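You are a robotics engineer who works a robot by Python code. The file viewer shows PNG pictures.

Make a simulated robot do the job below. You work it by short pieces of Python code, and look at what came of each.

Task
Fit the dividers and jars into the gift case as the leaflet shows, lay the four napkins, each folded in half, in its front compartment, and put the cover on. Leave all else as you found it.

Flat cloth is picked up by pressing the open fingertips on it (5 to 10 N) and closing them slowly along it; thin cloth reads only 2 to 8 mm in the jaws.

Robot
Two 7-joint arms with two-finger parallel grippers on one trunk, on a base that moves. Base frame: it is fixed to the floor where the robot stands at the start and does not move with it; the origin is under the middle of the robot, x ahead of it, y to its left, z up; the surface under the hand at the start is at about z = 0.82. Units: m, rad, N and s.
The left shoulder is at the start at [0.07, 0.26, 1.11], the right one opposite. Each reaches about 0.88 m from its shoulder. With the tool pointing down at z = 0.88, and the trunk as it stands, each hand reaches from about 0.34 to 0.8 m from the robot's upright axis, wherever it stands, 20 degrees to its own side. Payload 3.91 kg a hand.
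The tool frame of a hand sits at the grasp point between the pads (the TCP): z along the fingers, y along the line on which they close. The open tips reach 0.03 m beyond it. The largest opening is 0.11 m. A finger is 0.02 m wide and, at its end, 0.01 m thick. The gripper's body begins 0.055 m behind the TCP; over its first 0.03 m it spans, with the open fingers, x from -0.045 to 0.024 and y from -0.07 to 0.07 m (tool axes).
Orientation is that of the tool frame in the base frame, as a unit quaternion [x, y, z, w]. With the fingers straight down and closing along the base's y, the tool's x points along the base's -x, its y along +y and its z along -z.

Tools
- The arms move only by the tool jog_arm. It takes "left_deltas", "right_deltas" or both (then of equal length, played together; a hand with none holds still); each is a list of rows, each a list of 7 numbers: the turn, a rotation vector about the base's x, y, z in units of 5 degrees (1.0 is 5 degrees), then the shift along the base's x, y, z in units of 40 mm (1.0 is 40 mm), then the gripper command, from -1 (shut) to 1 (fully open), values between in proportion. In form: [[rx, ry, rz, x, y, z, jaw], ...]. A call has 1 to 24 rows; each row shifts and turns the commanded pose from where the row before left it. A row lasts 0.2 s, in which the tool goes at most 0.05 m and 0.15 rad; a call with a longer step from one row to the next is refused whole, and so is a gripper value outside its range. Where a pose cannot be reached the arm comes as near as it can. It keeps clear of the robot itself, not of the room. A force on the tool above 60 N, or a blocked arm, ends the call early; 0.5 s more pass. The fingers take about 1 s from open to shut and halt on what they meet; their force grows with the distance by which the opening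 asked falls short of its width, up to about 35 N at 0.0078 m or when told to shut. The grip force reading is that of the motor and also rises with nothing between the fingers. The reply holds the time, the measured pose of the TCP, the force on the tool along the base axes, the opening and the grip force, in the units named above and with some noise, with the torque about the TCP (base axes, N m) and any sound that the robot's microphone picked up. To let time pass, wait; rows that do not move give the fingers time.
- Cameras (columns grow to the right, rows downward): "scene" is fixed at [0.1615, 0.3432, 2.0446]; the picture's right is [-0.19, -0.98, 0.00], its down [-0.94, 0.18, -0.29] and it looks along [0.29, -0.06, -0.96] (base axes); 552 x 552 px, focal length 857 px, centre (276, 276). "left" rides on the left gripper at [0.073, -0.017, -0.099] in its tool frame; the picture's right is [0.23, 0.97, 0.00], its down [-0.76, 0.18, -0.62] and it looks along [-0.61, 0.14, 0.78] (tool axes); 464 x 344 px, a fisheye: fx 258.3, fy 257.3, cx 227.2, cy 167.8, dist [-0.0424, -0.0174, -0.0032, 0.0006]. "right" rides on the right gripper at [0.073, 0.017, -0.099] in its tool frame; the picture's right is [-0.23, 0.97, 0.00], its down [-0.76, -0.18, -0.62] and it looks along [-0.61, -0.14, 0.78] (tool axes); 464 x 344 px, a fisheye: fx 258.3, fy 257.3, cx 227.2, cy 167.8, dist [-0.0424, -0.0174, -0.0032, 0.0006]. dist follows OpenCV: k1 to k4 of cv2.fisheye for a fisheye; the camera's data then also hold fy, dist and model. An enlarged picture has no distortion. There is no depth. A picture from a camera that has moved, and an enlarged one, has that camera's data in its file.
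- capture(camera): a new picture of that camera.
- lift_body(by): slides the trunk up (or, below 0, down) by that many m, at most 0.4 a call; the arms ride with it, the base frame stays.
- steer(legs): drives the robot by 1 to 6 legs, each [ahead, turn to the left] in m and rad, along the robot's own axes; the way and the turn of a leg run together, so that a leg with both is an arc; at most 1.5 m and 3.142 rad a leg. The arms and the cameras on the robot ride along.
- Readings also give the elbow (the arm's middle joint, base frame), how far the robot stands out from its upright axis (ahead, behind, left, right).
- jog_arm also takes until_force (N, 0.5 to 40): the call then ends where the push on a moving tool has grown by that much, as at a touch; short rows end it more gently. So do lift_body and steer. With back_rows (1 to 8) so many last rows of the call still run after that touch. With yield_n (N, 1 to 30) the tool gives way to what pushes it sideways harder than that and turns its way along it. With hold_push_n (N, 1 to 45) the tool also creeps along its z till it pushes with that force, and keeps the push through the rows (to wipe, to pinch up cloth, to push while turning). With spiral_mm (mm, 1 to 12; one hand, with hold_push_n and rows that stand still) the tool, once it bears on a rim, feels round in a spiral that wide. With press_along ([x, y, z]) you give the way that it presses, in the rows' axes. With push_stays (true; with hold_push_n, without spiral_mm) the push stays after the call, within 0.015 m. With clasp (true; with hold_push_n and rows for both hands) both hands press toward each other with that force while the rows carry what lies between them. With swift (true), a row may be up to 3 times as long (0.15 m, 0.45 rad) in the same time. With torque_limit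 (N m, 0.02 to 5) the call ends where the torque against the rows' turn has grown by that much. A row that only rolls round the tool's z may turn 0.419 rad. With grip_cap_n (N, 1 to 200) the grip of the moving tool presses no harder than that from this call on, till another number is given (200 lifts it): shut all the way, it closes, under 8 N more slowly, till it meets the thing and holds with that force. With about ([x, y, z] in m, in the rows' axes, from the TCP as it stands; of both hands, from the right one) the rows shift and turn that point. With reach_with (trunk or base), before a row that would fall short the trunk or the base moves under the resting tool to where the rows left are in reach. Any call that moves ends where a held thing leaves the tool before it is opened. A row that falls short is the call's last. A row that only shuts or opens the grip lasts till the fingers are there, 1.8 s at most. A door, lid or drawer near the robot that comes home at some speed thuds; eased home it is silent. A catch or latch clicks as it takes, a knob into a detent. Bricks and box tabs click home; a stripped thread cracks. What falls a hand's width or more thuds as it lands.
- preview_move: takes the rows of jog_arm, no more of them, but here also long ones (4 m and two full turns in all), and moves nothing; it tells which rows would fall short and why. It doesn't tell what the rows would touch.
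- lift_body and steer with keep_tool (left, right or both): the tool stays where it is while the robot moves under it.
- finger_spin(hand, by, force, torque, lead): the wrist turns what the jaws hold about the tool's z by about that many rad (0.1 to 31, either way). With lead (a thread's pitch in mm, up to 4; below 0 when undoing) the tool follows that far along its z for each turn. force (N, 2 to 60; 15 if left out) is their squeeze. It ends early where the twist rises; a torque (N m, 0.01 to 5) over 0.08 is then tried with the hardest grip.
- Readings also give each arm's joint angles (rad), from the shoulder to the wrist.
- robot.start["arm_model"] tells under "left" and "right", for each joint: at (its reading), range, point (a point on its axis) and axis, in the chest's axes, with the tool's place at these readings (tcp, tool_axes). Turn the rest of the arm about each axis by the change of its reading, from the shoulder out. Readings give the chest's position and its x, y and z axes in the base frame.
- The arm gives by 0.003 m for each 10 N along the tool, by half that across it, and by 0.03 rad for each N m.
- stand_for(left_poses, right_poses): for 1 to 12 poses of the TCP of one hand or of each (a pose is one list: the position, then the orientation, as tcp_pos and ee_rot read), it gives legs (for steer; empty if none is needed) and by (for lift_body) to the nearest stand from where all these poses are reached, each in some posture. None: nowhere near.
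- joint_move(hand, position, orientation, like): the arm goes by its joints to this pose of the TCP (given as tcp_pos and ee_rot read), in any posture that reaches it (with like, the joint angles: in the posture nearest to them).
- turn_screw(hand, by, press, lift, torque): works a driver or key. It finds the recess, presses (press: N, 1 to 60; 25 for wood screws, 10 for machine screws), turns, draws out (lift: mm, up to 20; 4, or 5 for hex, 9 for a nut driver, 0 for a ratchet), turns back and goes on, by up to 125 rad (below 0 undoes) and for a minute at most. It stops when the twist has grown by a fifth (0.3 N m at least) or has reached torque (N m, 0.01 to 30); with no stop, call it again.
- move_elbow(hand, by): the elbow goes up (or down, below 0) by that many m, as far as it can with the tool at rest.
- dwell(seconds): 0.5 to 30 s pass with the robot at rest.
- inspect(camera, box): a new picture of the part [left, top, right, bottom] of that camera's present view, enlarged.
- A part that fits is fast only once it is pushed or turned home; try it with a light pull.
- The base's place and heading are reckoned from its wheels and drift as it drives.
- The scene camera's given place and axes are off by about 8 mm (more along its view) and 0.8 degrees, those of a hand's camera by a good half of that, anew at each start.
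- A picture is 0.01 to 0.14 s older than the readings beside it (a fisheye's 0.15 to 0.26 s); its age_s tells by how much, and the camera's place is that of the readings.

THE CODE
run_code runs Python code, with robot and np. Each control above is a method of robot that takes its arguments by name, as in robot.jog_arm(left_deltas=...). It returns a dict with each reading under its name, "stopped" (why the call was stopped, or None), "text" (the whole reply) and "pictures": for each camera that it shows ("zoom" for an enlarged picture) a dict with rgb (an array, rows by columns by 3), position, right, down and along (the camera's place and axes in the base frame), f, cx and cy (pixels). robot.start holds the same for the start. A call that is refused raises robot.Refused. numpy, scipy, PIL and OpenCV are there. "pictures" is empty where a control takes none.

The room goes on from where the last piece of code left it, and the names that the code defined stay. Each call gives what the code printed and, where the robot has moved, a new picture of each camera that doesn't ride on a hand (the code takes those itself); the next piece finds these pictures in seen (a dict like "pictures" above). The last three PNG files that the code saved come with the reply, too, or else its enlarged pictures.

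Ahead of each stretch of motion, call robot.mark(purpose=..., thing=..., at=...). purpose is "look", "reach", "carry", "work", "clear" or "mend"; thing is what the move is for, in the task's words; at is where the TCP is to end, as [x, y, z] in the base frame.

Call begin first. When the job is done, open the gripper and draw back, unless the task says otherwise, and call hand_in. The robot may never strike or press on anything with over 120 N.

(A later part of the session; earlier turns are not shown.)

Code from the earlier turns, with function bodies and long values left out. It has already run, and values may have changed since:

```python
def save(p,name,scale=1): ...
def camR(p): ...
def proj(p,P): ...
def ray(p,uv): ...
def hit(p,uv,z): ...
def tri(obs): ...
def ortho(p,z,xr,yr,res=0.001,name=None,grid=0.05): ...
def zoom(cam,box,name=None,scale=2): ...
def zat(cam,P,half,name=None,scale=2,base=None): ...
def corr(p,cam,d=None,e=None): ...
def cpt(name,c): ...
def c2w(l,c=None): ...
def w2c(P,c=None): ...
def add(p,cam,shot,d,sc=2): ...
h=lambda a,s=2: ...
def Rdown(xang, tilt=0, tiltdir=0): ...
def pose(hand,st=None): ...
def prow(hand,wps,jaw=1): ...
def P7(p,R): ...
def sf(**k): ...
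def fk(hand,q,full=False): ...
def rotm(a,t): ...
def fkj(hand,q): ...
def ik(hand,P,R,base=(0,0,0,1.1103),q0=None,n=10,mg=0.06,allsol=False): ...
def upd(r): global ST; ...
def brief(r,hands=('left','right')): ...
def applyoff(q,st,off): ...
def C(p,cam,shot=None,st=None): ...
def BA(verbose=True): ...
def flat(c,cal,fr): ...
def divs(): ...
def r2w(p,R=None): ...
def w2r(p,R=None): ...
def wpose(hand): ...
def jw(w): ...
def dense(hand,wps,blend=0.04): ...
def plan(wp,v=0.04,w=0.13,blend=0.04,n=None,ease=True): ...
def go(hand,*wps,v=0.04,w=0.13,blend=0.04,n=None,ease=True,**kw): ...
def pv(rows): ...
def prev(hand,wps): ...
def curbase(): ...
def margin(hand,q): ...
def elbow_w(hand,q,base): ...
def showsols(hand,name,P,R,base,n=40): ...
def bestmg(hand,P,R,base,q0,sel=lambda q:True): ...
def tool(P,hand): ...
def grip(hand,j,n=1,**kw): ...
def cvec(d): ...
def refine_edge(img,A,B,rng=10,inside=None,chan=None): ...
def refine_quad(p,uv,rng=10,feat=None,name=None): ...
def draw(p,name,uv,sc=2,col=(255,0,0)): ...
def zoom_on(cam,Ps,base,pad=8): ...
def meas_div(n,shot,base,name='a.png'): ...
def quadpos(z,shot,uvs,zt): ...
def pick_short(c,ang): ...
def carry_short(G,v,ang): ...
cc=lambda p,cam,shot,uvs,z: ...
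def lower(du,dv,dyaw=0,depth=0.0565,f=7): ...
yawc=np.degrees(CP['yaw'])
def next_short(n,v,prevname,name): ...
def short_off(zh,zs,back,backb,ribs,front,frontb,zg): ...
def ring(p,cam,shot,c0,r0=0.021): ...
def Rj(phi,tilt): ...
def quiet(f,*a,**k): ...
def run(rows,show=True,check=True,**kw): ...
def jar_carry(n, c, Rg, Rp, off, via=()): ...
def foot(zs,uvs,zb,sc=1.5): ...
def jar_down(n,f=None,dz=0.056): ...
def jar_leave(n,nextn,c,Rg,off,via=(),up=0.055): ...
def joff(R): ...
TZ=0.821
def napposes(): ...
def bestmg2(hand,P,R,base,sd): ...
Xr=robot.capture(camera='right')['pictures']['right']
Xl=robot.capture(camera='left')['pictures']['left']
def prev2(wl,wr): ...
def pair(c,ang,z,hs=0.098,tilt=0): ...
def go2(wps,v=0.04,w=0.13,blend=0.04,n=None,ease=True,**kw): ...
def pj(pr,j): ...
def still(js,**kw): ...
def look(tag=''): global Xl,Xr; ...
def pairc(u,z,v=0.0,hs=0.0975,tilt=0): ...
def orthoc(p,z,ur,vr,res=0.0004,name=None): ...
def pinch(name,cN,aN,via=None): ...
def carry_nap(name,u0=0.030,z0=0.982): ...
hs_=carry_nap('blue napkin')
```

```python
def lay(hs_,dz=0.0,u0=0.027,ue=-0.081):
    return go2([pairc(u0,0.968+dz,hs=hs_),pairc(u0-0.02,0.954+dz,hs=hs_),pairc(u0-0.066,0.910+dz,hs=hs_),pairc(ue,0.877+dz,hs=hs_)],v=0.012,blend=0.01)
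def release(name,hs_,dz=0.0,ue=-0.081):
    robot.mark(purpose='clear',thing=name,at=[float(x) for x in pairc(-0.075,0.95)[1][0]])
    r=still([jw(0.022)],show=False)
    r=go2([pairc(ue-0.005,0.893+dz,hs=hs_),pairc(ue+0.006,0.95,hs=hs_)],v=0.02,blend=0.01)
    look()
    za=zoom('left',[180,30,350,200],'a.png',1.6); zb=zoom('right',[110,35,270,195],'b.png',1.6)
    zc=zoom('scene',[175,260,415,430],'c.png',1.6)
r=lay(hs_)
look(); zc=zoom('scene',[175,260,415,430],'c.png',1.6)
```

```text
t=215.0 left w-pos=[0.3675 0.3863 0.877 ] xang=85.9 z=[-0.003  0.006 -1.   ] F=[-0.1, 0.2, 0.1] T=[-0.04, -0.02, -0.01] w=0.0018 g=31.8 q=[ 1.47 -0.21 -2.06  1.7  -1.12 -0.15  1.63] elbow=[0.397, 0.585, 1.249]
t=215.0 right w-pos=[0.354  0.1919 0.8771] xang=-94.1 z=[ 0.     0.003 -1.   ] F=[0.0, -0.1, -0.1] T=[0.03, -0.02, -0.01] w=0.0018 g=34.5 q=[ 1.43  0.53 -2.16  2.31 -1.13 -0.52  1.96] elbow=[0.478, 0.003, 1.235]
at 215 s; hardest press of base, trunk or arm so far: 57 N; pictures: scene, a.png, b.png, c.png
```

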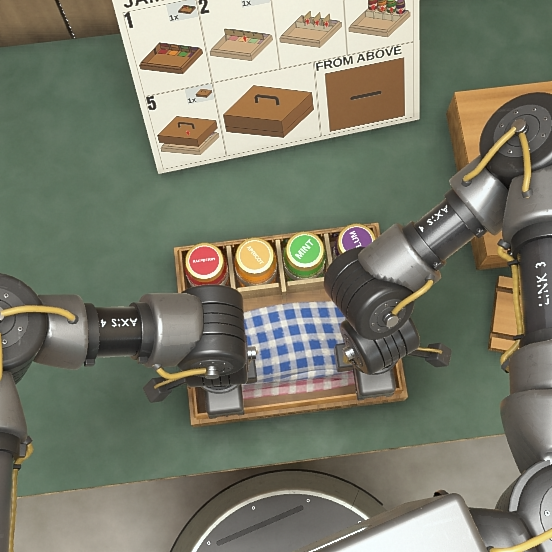

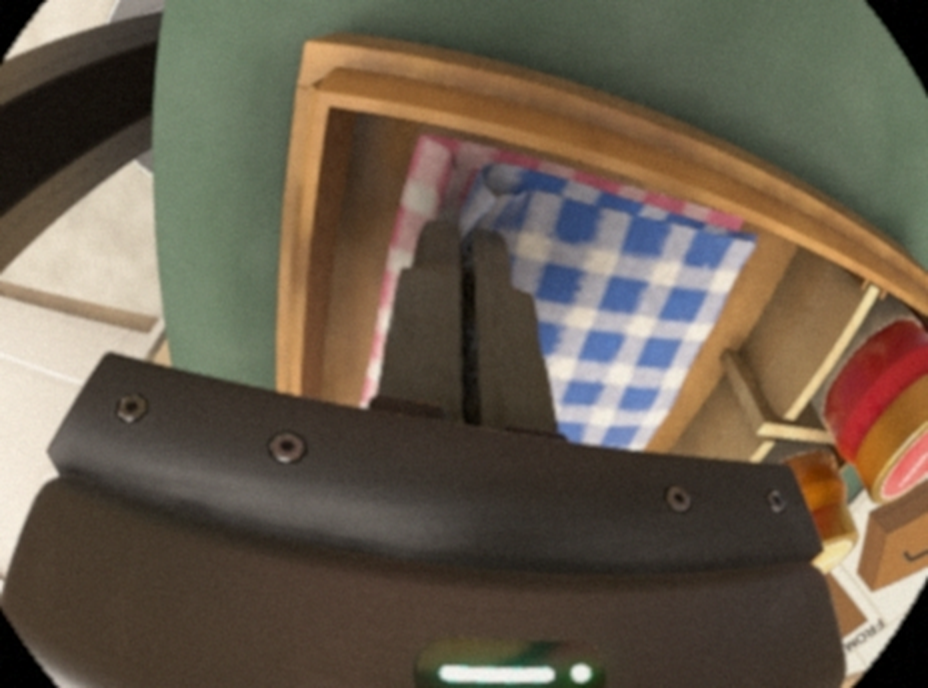

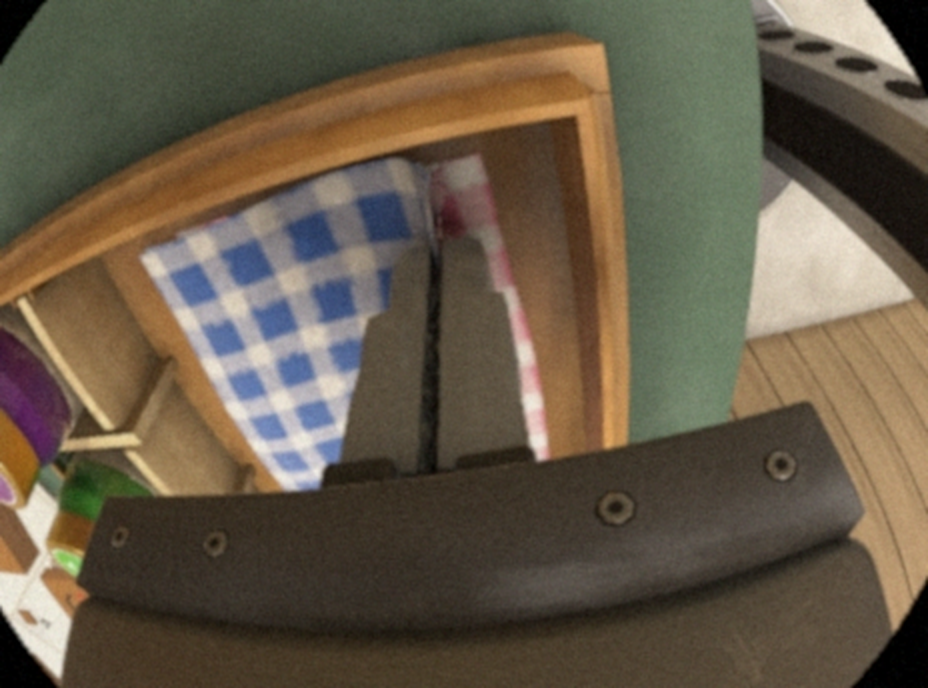

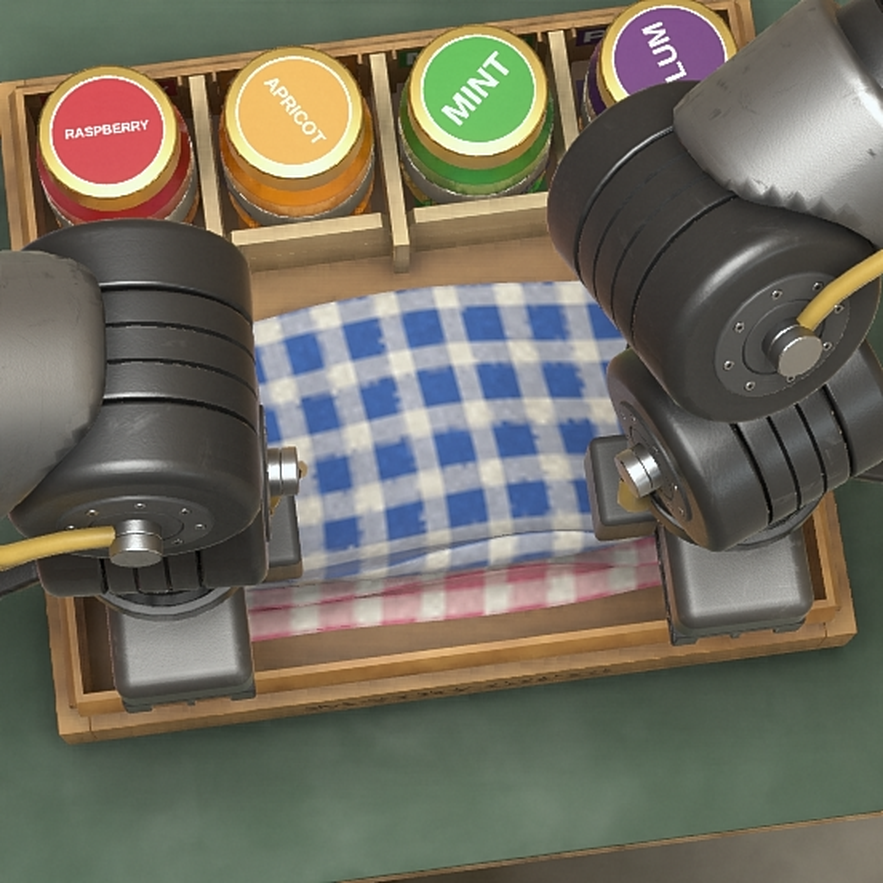

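```python
def release(name,hs_,dz=0.0,ue=-0.087):
    robot.mark(purpose='clear',thing=name,at=[float(x) for x in pairc(-0.075,0.95)[1][0]])
    r=still([jw(0.017)],show=False)
    r=go2([pairc(ue-0.004,0.882+dz,hs=hs_),pairc(ue-0.008,0.897+dz,hs=hs_),pairc(ue+0.012,0.95,hs=hs_)],v=0.015,blend=0.005)
    look()
    za=zoom('left',[180,30,350,200],'a.png',1.6); zb=zoom('right',[110,35,270,195],'b.png',1.6)
    zc=zoom('scene',[175,260,415,430],'c.png',1.6)
r=go2([pairc(-0.087,0.877,hs=hs_)],v=0.005,show=False)
release('blue napkin',hs_)
```

```text
t=218.3 left w-pos=[0.3735 0.3857 0.9501] xang=85.9 z=[ 0.003  0.003 -1.   ] F=[-0.6, 0.1, 0.1] T=[0.0, -0.08, 0.01] w=0.0168 g=0.1 q=[ 1.62 -0.18 -1.94  1.82 -1.19 -0.05  1.72] elbow=[0.401, 0.592, 1.305]
t=218.3 right w-pos=[0.3596 0.1908 0.9496] xang=-94.1 z=[ 0.     0.003 -1.   ] F=[0.0, -0.1, -0.1] T=[0.01, 0.0, 0.01] w=0.0168 g=0.0 q=[ 1.62  0.54 -2.11  2.48 -1.2  -0.36  2.11] elbow=[0.483, 0.001, 1.302]
at 218 s; hardest press of base, trunk or arm so far: 57 N; pictures: scene, a.png, b.png, c.png
```

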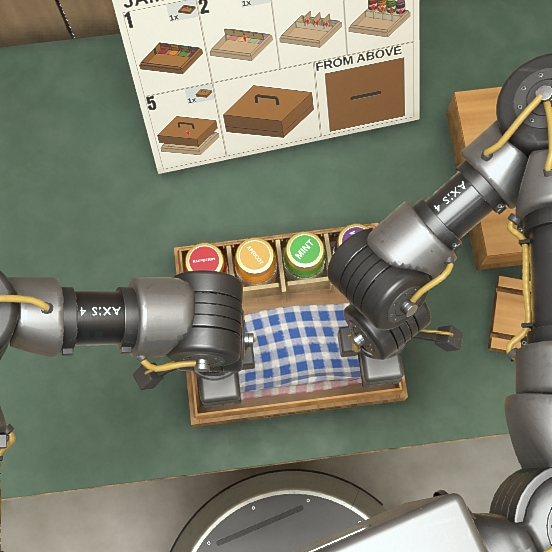

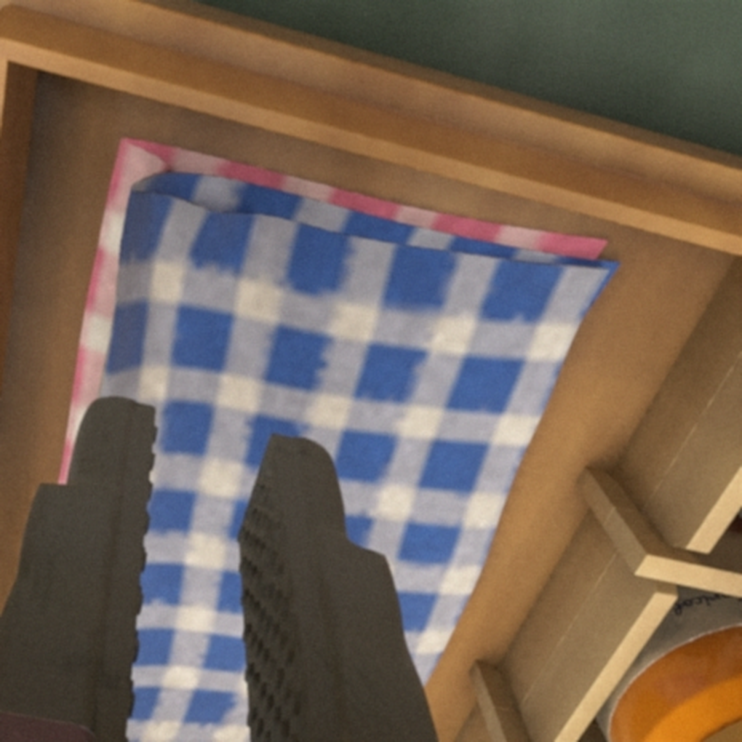

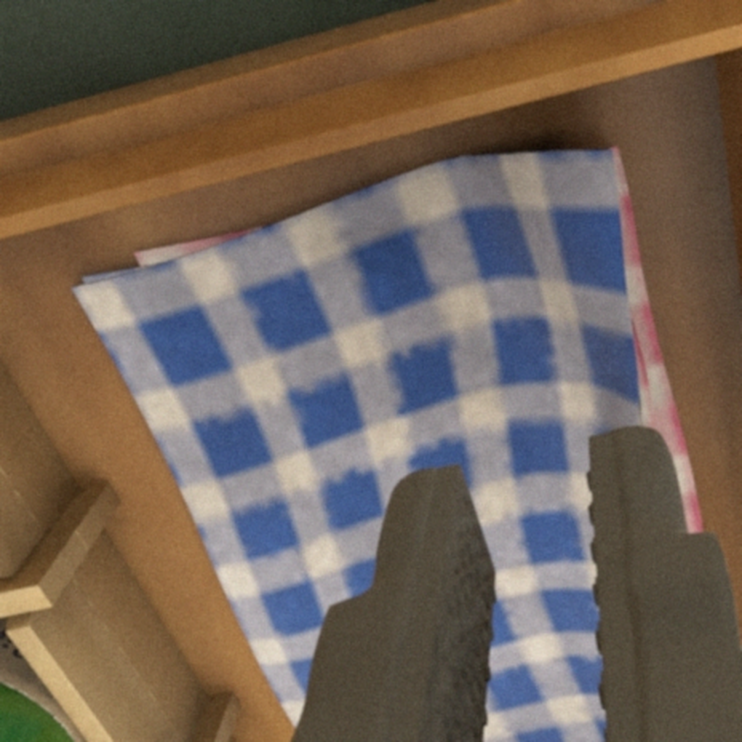

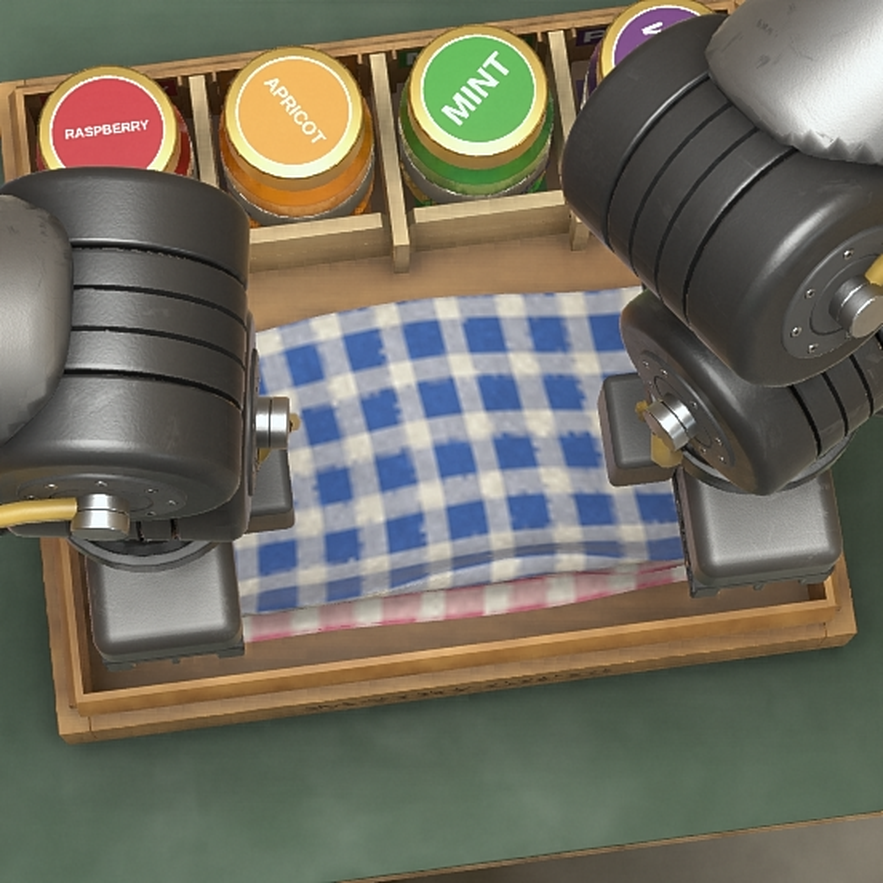

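```python
py_=np.array([0.437,0.795,0.8535]); Ry=Rdown(82)
robot.mark(purpose='reach',thing='yellow napkin',at=[float(x) for x in py_])
rows=plan({'left':[((0.41,0.55,0.96),Rdown(85),jw(0.07)),(py_+[0,-0.005,0.06],Ry,1.0),(py_,Ry,1.0)],
           'right':[((0.39,0.21,0.97),Rdown(-94),jw(0.04)),((0.44,0.24,0.99),Rdown(-94),jw(0.04)),((0.445,0.25,0.99),Rdown(-94),jw(0.04))]},blend=0.04)
r=run(rows)
def slide(name,pe,Re,n=19,f=4):
    robot.mark(purpose='work',thing=name,at=[float(x) for x in pe])
    r=run({'left':[[0,0,0,0,0,0,1.0]]*3},check=False,hold_push_n=f)
    p,R=wpose('left'); pe=np.array([pe[0],pe[1],p[2]])
    d=np.array(plan({'left':[(pe,Re,1.0)]},n=1,ease=False)['left'][0][:6]); s=np.sin(np.pi*(np.arange(n)+.7)/(n+.4))**0.7; s/=s.sum()
    rows={'left':[list(d*k)+[1.0] for k in s]+[[0,0,0,0,0,0,1.0]]*3}
    return run(rows,hold_push_n=f)
if r and not r['stopped']:
    r=slide('yellow napkin',(0.452,0.51),Rdown(86),n=21)
    look()
```

```text
t=221.8 left w-pos=[0.4371 0.7952 0.8537] xang=82.5 z=[-0.004 -0.001 -1.   ] F=[0.0, -0.2, 0.1] T=[0.03, 0.0, 0.0] w=0.1099 g=0.0 q=[ 1.5   0.68 -2.16  1.55 -0.94 -0.04  0.55] elbow=[0.286, 0.89, 1.26]
t=221.8 right w-pos=[0.445  0.2504 0.9902] xang=-94.1 z=[-0.001  0.004 -1.   ] F=[0.0, -0.2, 0.3] T=[0.03, -0.01, 0.0] w=0.0398 g=0.0 q=[ 1.75  0.47 -2.02  2.18 -1.17 -0.07  1.92] elbow=[0.487, 0.03, 1.349]
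t=222.6 left w-pos=[0.4375 0.7954 0.8504] xang=82.0 z=[-0.002 -0.001 -1.   ] F=[0.0, 0.1, 0.6] T=[0.01, -0.05, 0.03] w=0.1099 g=1.1 q=[ 1.49  0.67 -2.16  1.54 -0.93 -0.04  0.54] elbow=[0.286, 0.889, 1.258]
t=227.6 left w-pos=[0.4509 0.5108 0.8503] xang=86.1 z=[-0.003  0.    -1.   ] F=[-0.2, 3.3, 4.3] T=[0.01, -0.1, 0.04] w=0.1099 g=0.0 q=[ 1.37  0.11 -1.95  1.52 -1.16 -0.18  1.15] elbow=[0.382, 0.702, 1.214]
at 228 s; hardest press of base, trunk or arm so far: 57 N; pictures: scene, a.png, b.png
```

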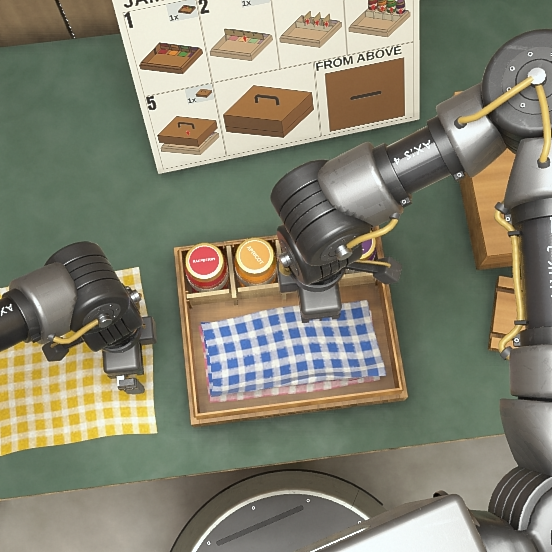

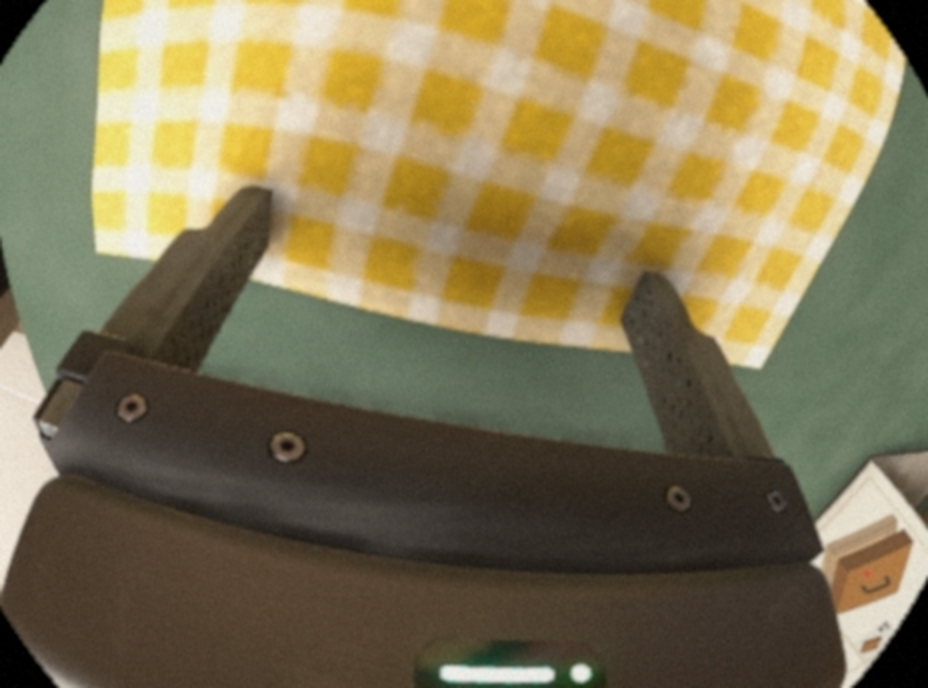

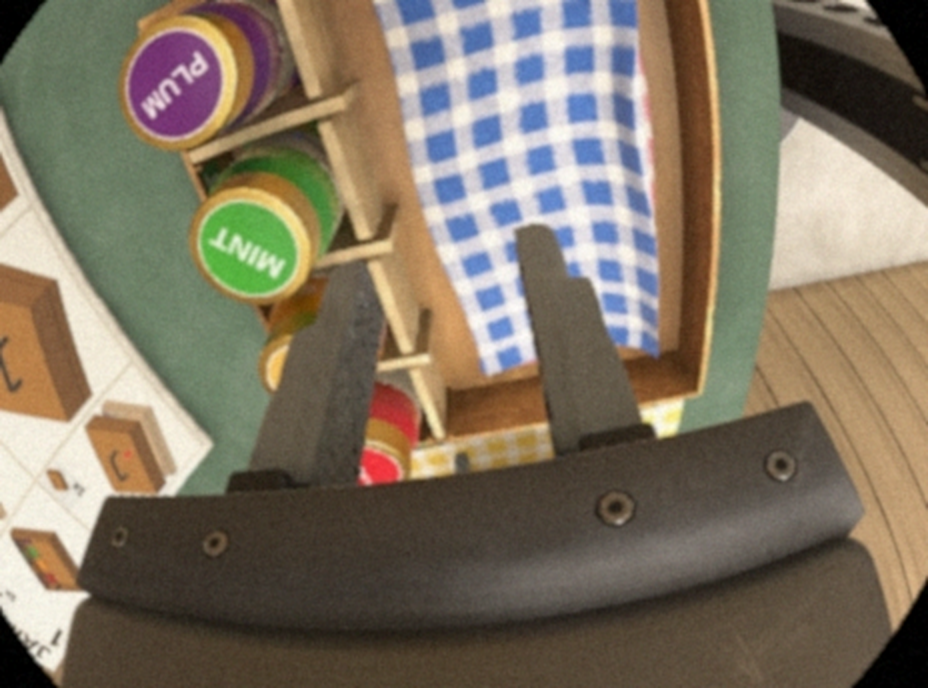

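```python
W0=0.038
robot.mark(purpose='reach',thing='yellow napkin',at=[0.449,0.51,0.853])
pl,Rl=wpose('left')
rows=plan({'left':[(pl+[0,0,0.04],Rl,1.0),(pl+[0.003,0.04,0.09],Rl,0.6),((0.462,0.705,0.975),Rdown(86),jw(W0))],
           'right':[((0.445,0.27,0.99),Rdown(-94),jw(W0)),((0.446,0.31,0.99),Rdown(-94),jw(W0)),((0.448,0.47,0.975),Rdown(-94),jw(W0))]},blend=0.025)
r=run(rows)
look()
ortho(C(Xl,'left'),TZ+0.001,(0.28,0.65),(0.43,0.8),0.0005,'a.png'); ortho(C(Xr,'right'),TZ+0.001,(0.28,0.65),(0.43,0.8),0.0005,'b.png')
```

```text
t=229.9 left w-pos=[0.4625 0.7039 0.9739] xang=85.9 z=[ 0.003 -0.    -1.   ] F=[0.3, -0.1, -0.2] T=[0.0, 0.05, -0.01] w=0.0377 g=0.1 q=[ 1.65  0.58 -1.93  1.74 -1.25  0.01  0.9 ] elbow=[0.316, 0.86, 1.314]
t=229.9 right w-pos=[0.4484 0.4697 0.9755] xang=-93.6 z=[-0.003 -0.006 -1.   ] F=[0.1, 0.0, 0.2] T=[0.01, 0.0, 0.01] w=0.0398 g=0.0 q=[ 1.67 -0.1  -1.94  1.59 -1.19  0.1   1.94] elbow=[0.473, 0.244, 1.326]
at 230 s; hardest press of base, trunk or arm so far: 57 N; pictures: scene, a.png, b.png
```

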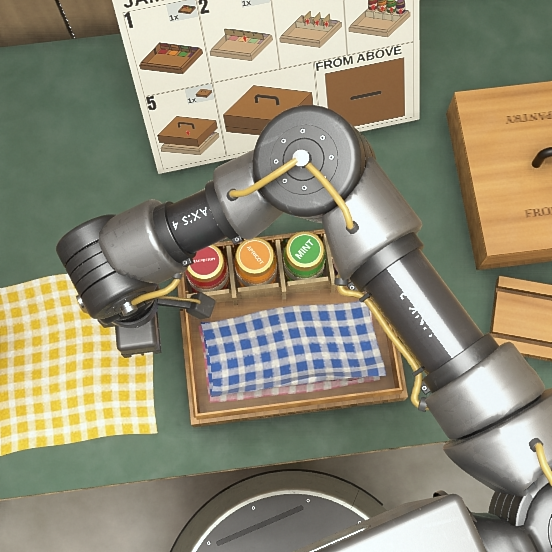

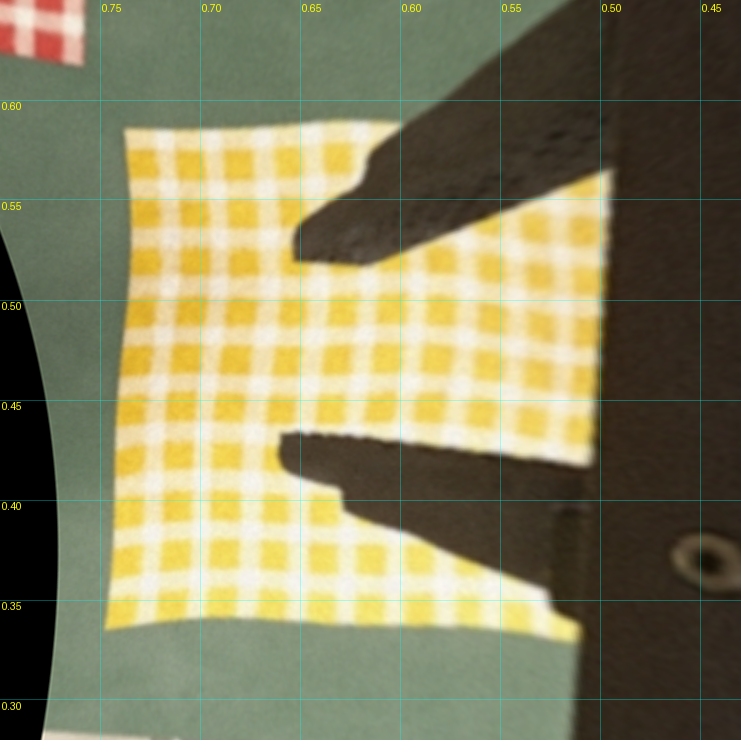

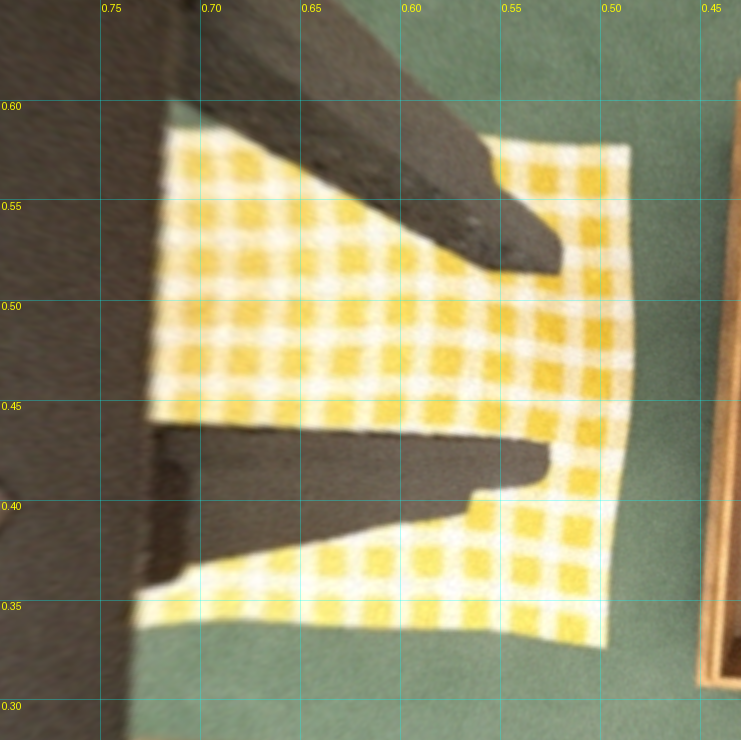

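```python
def pinch(name,cN,aN):
    pr_=pair(cN,aN,0.853)[1][0]
    r=go2([pj(pair(cN,aN,0.915),jw(W0)),pj(pair(cN,aN,0.854),jw(W0))],v=0.03,blend=0.03)
    if r is None or r['stopped']: return
    robot.mark(purpose='work',thing=name,at=[float(x) for x in pr_])
    r=still([jw(W0)]*5,hold_push_n=8)
    r=still([jw(w_) for w_ in (0.033,0.028,0.023,0.018,0.013,0,0)],hold_push_n=8,grip_cap_n=30)
    zoom('left',[170,40,300,170],'a.png',1.5); zoom('right',[150,55,280,185],'b.png',1.5)
    return r
r=pinch('yellow napkin',(0.458,0.6125),-2.6)
```

```text
t=231.7 left w-pos=[0.4624 0.711  0.8541] xang=87.3 z=[ 0.001 -0.001 -1.   ] F=[-0.1, 0.1, 0.0] T=[-0.01, -0.01, 0.01] w=0.0377 g=0.0 q=[ 1.42  0.53 -2.    1.53 -1.06 -0.11  0.77] elbow=[0.321, 0.845, 1.237]
t=231.7 right w-pos=[0.4536 0.5149 0.8533] xang=-92.6 z=[ 0.001 -0.001 -1.   ] F=[-0.1, 0.1, 0.0] T=[0.01, -0.02, 0.02] w=0.0398 g=0.0 q=[ 1.44 -0.28 -2.13  1.18 -1.04  0.07  1.75] elbow=[0.439, 0.302, 1.235]
t=232.9 left w-pos=[0.4624 0.7101 0.8501] xang=87.3 z=[ 0.003 -0.    -1.   ] F=[0.6, 1.0, 6.6] T=[0.09, 0.09, -0.02] w=0.0380 g=0.1 q=[ 1.41  0.52 -2.    1.52 -1.06 -0.11  0.76] elbow=[0.322, 0.842, 1.233]
t=232.9 right w-pos=[0.4527 0.5152 0.8509] xang=-92.6 z=[ 0.001 -0.001 -1.   ] F=[1.0, -0.6, 11.0] T=[-0.05, 0.12, 0.03] w=0.0370 g=1.4 q=[ 1.43 -0.29 -2.13  1.16 -1.04  0.07  1.75] elbow=[0.437, 0.304, 1.232]
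t=236.1 left w-pos=[0.4616 0.71   0.8501] xang=87.6 z=[ 0.004  0.001 -1.   ] F=[-1.9, -1.0, 6.2] T=[0.02, 0.03, 0.01] w=0.0018 g=35.0 q=[ 1.41  0.52 -2.    1.52 -1.06 -0.12  0.76] elbow=[0.322, 0.843, 1.232]
t=236.1 right w-pos=[0.4524 0.5155 0.851 ] xang=-92.9 z=[ 0.004  0.001 -1.   ] F=[-1.1, 0.1, 8.8] T=[-0.04, 0.06, 0.05] w=0.0018 g=35.0 q=[ 1.43 -0.28 -2.12  1.16 -1.04  0.06  1.75] elbow=[0.438, 0.303, 1.232]
at 236 s; hardest press of base, trunk or arm so far: 57 N; pictures: scene, a.png, b.png
```

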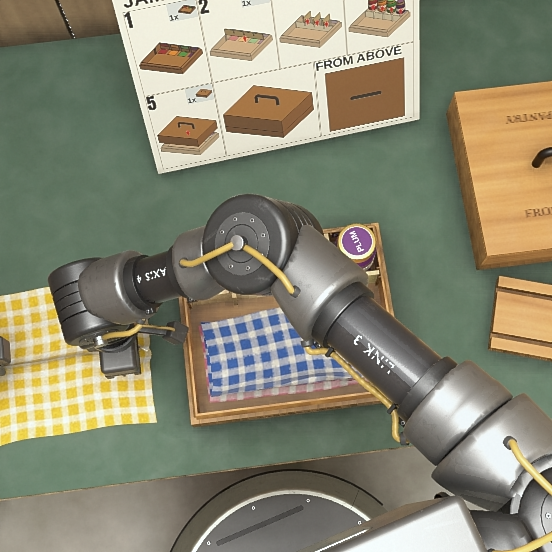

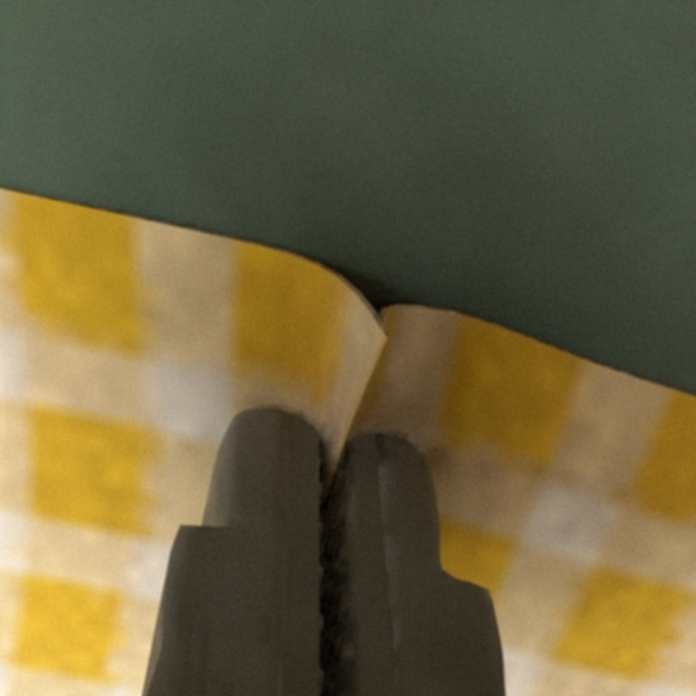

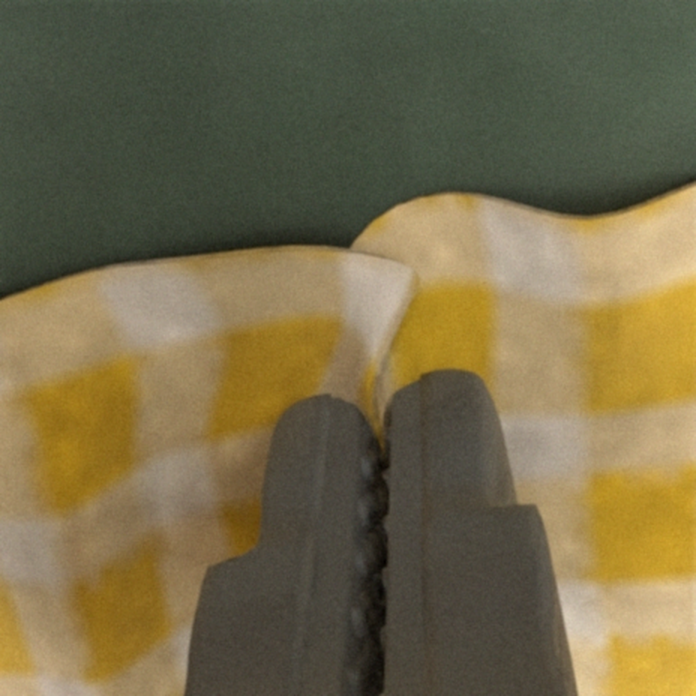

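```python
hs_=carry_nap('yellow napkin',u0=0.030,z0=0.988)
```

```text
t=241.0 left w-pos=[0.4793 0.378  0.9841] xang=85.9 z=[-0.002 -0.004 -1.   ] F=[0.2, -1.3, 0.0] T=[-0.07, 0.05, 0.01] w=0.0018 g=35.0 q=[ 1.7  -0.22 -1.97  1.42 -1.16  0.19  1.39] elbow=[0.398, 0.577, 1.334]
t=241.0 right w-pos=[0.466  0.1833 0.9841] xang=-93.9 z=[-0.004 -0.001 -1.   ] F=[0.1, 1.6, 0.3] T=[0.05, -0.01, 0.03] w=0.0018 g=35.2 q=[ 1.75  0.66 -2.05  2.16 -1.19 -0.08  1.72] elbow=[0.466, -0.04, 1.341]
at 241 s; hardest press of base, trunk or arm so far: 57 N; pictures: scene, a.png, b.png
```

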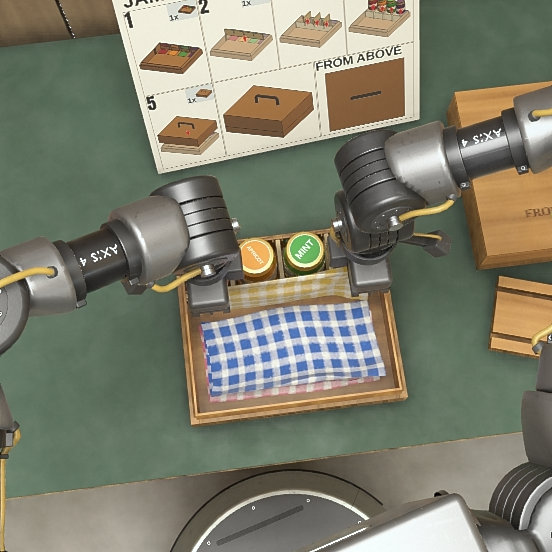

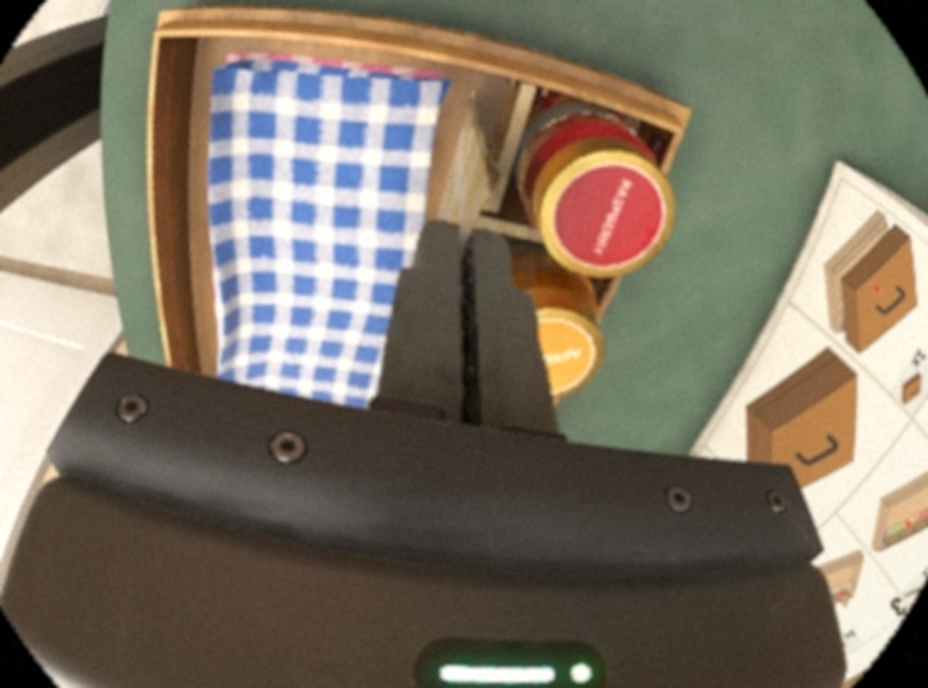

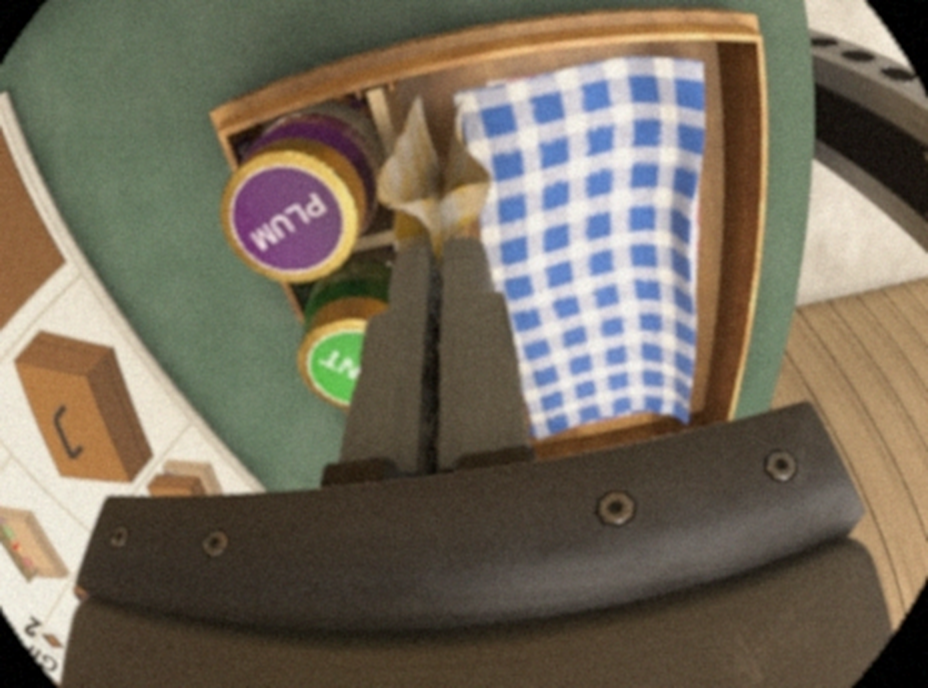

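```python
r=lay(hs_,dz=0.002,u0=0.028,ue=-0.087)
za=zoom('left',[200,50,400,250],'a.png',1.8); zb=zoom('right',[50,55,250,255],'b.png',1.8)
zc=zoom('scene',[175,260,415,430],'c.png',1.6)
```

```text
t=245.1 left w-pos=[0.3614 0.3872 0.8794] xang=85.9 z=[-0.003  0.    -1.   ] F=[-0.1, -0.3, -0.1] T=[-0.02, -0.01, 0.01] w=0.0018 g=35.2 q=[ 1.48 -0.2  -2.06  1.74 -1.12 -0.16  1.66] elbow=[0.397, 0.586, 1.251]
t=245.1 right w-pos=[0.3476 0.1939 0.879 ] xang=-93.9 z=[ 0.004 -0.002 -1.   ] F=[0.1, 0.3, 0.4] T=[0.04, -0.01, 0.03] w=0.0018 g=34.5 q=[ 1.43  0.51 -2.16  2.34 -1.15 -0.54  2.01] elbow=[0.48, 0.011, 1.234]
at 245 s; hardest press of base, trunk or arm so far: 57 N; pictures: scene, a.png, b.png, c.png
```

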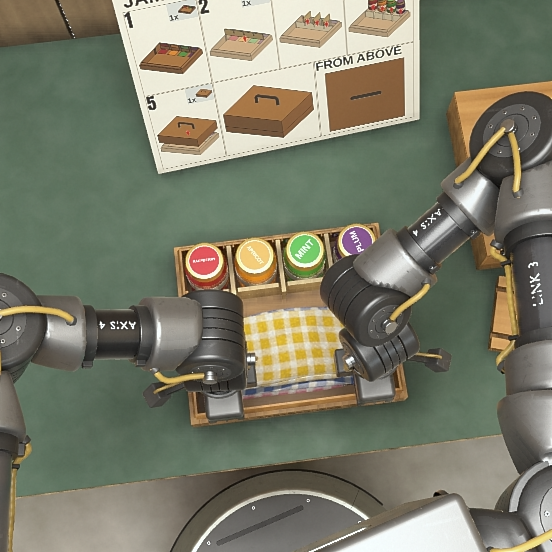

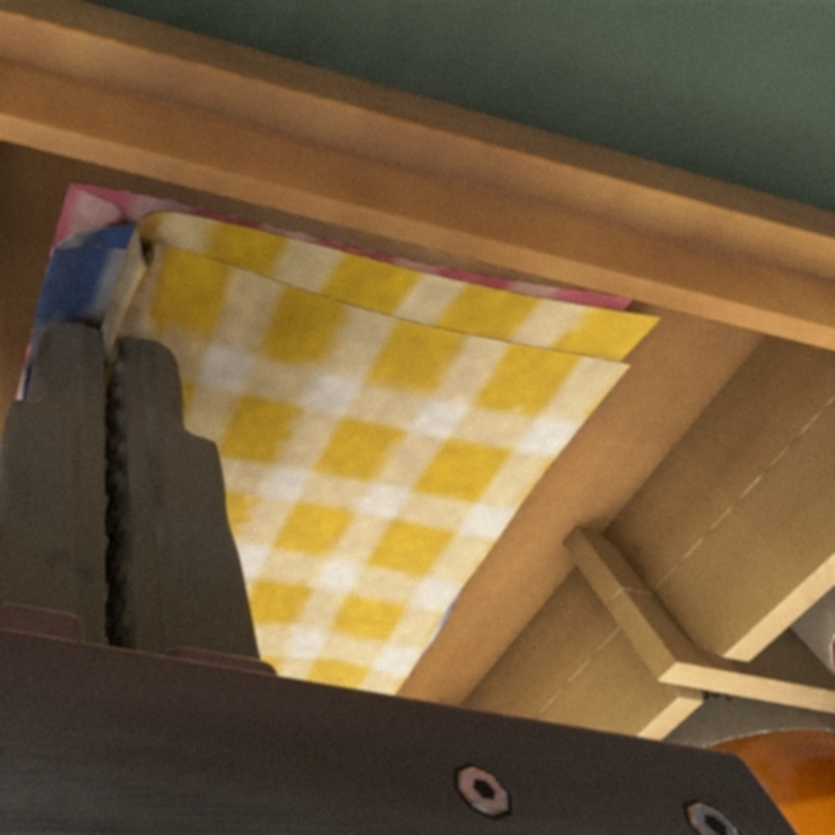

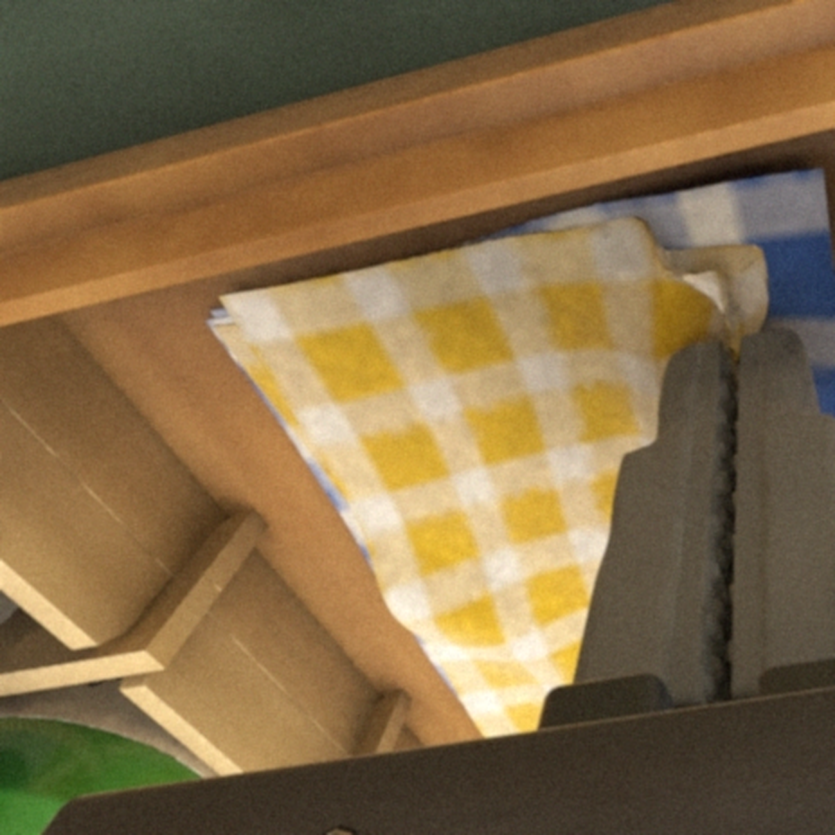

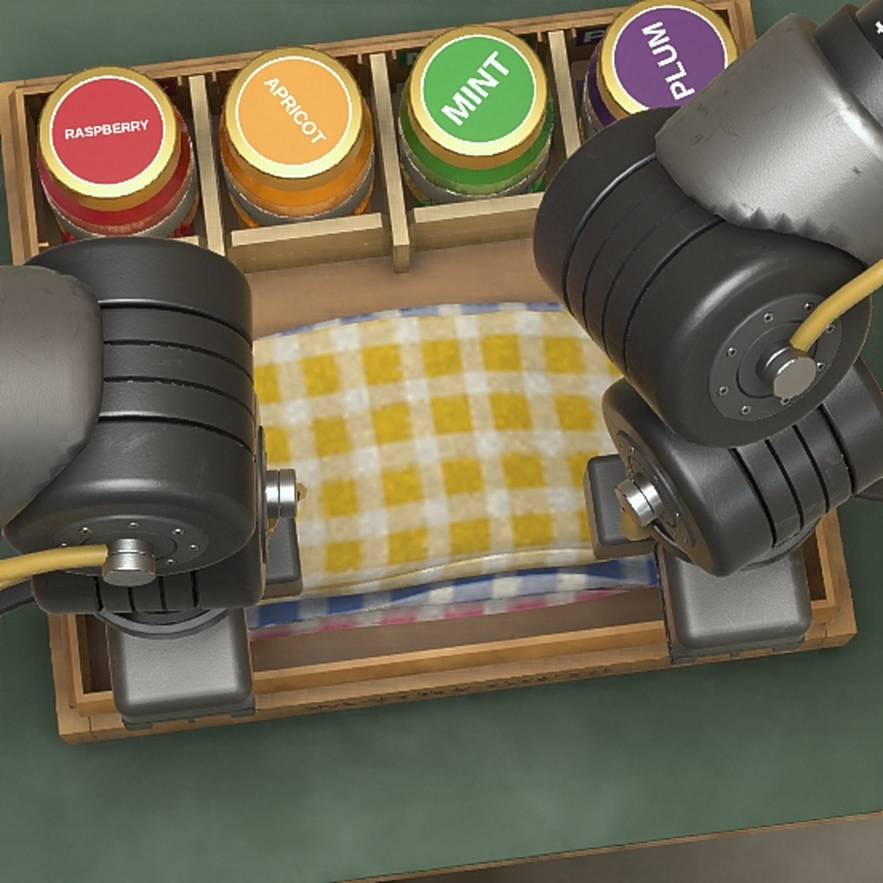

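```python
release('yellow napkin',hs_,dz=0.002)
```

```text
t=247.4 left w-pos=[0.3744 0.3859 0.9498] xang=85.9 z=[-0.003  0.    -1.   ] F=[-0.1, 0.2, -0.1] T=[-0.02, -0.01, 0.0] w=0.0168 g=0.1 q=[ 1.63 -0.18 -1.96  1.82 -1.17 -0.03  1.72] elbow=[0.401, 0.593, 1.308]
t=247.4 right w-pos=[0.3602 0.1915 0.9503] xang=-93.9 z=[-0.003  0.    -1.   ] F=[0.0, -0.3, 0.1] T=[0.05, 0.0, 0.01] w=0.0168 g=0.0 q=[ 1.63  0.54 -2.1   2.47 -1.2  -0.35  2.12] elbow=[0.483, 0.002, 1.302]
at 247 s; hardest press of base, trunk or arm so far: 57 N; pictures: scene, a.png, b.png, c.png
```

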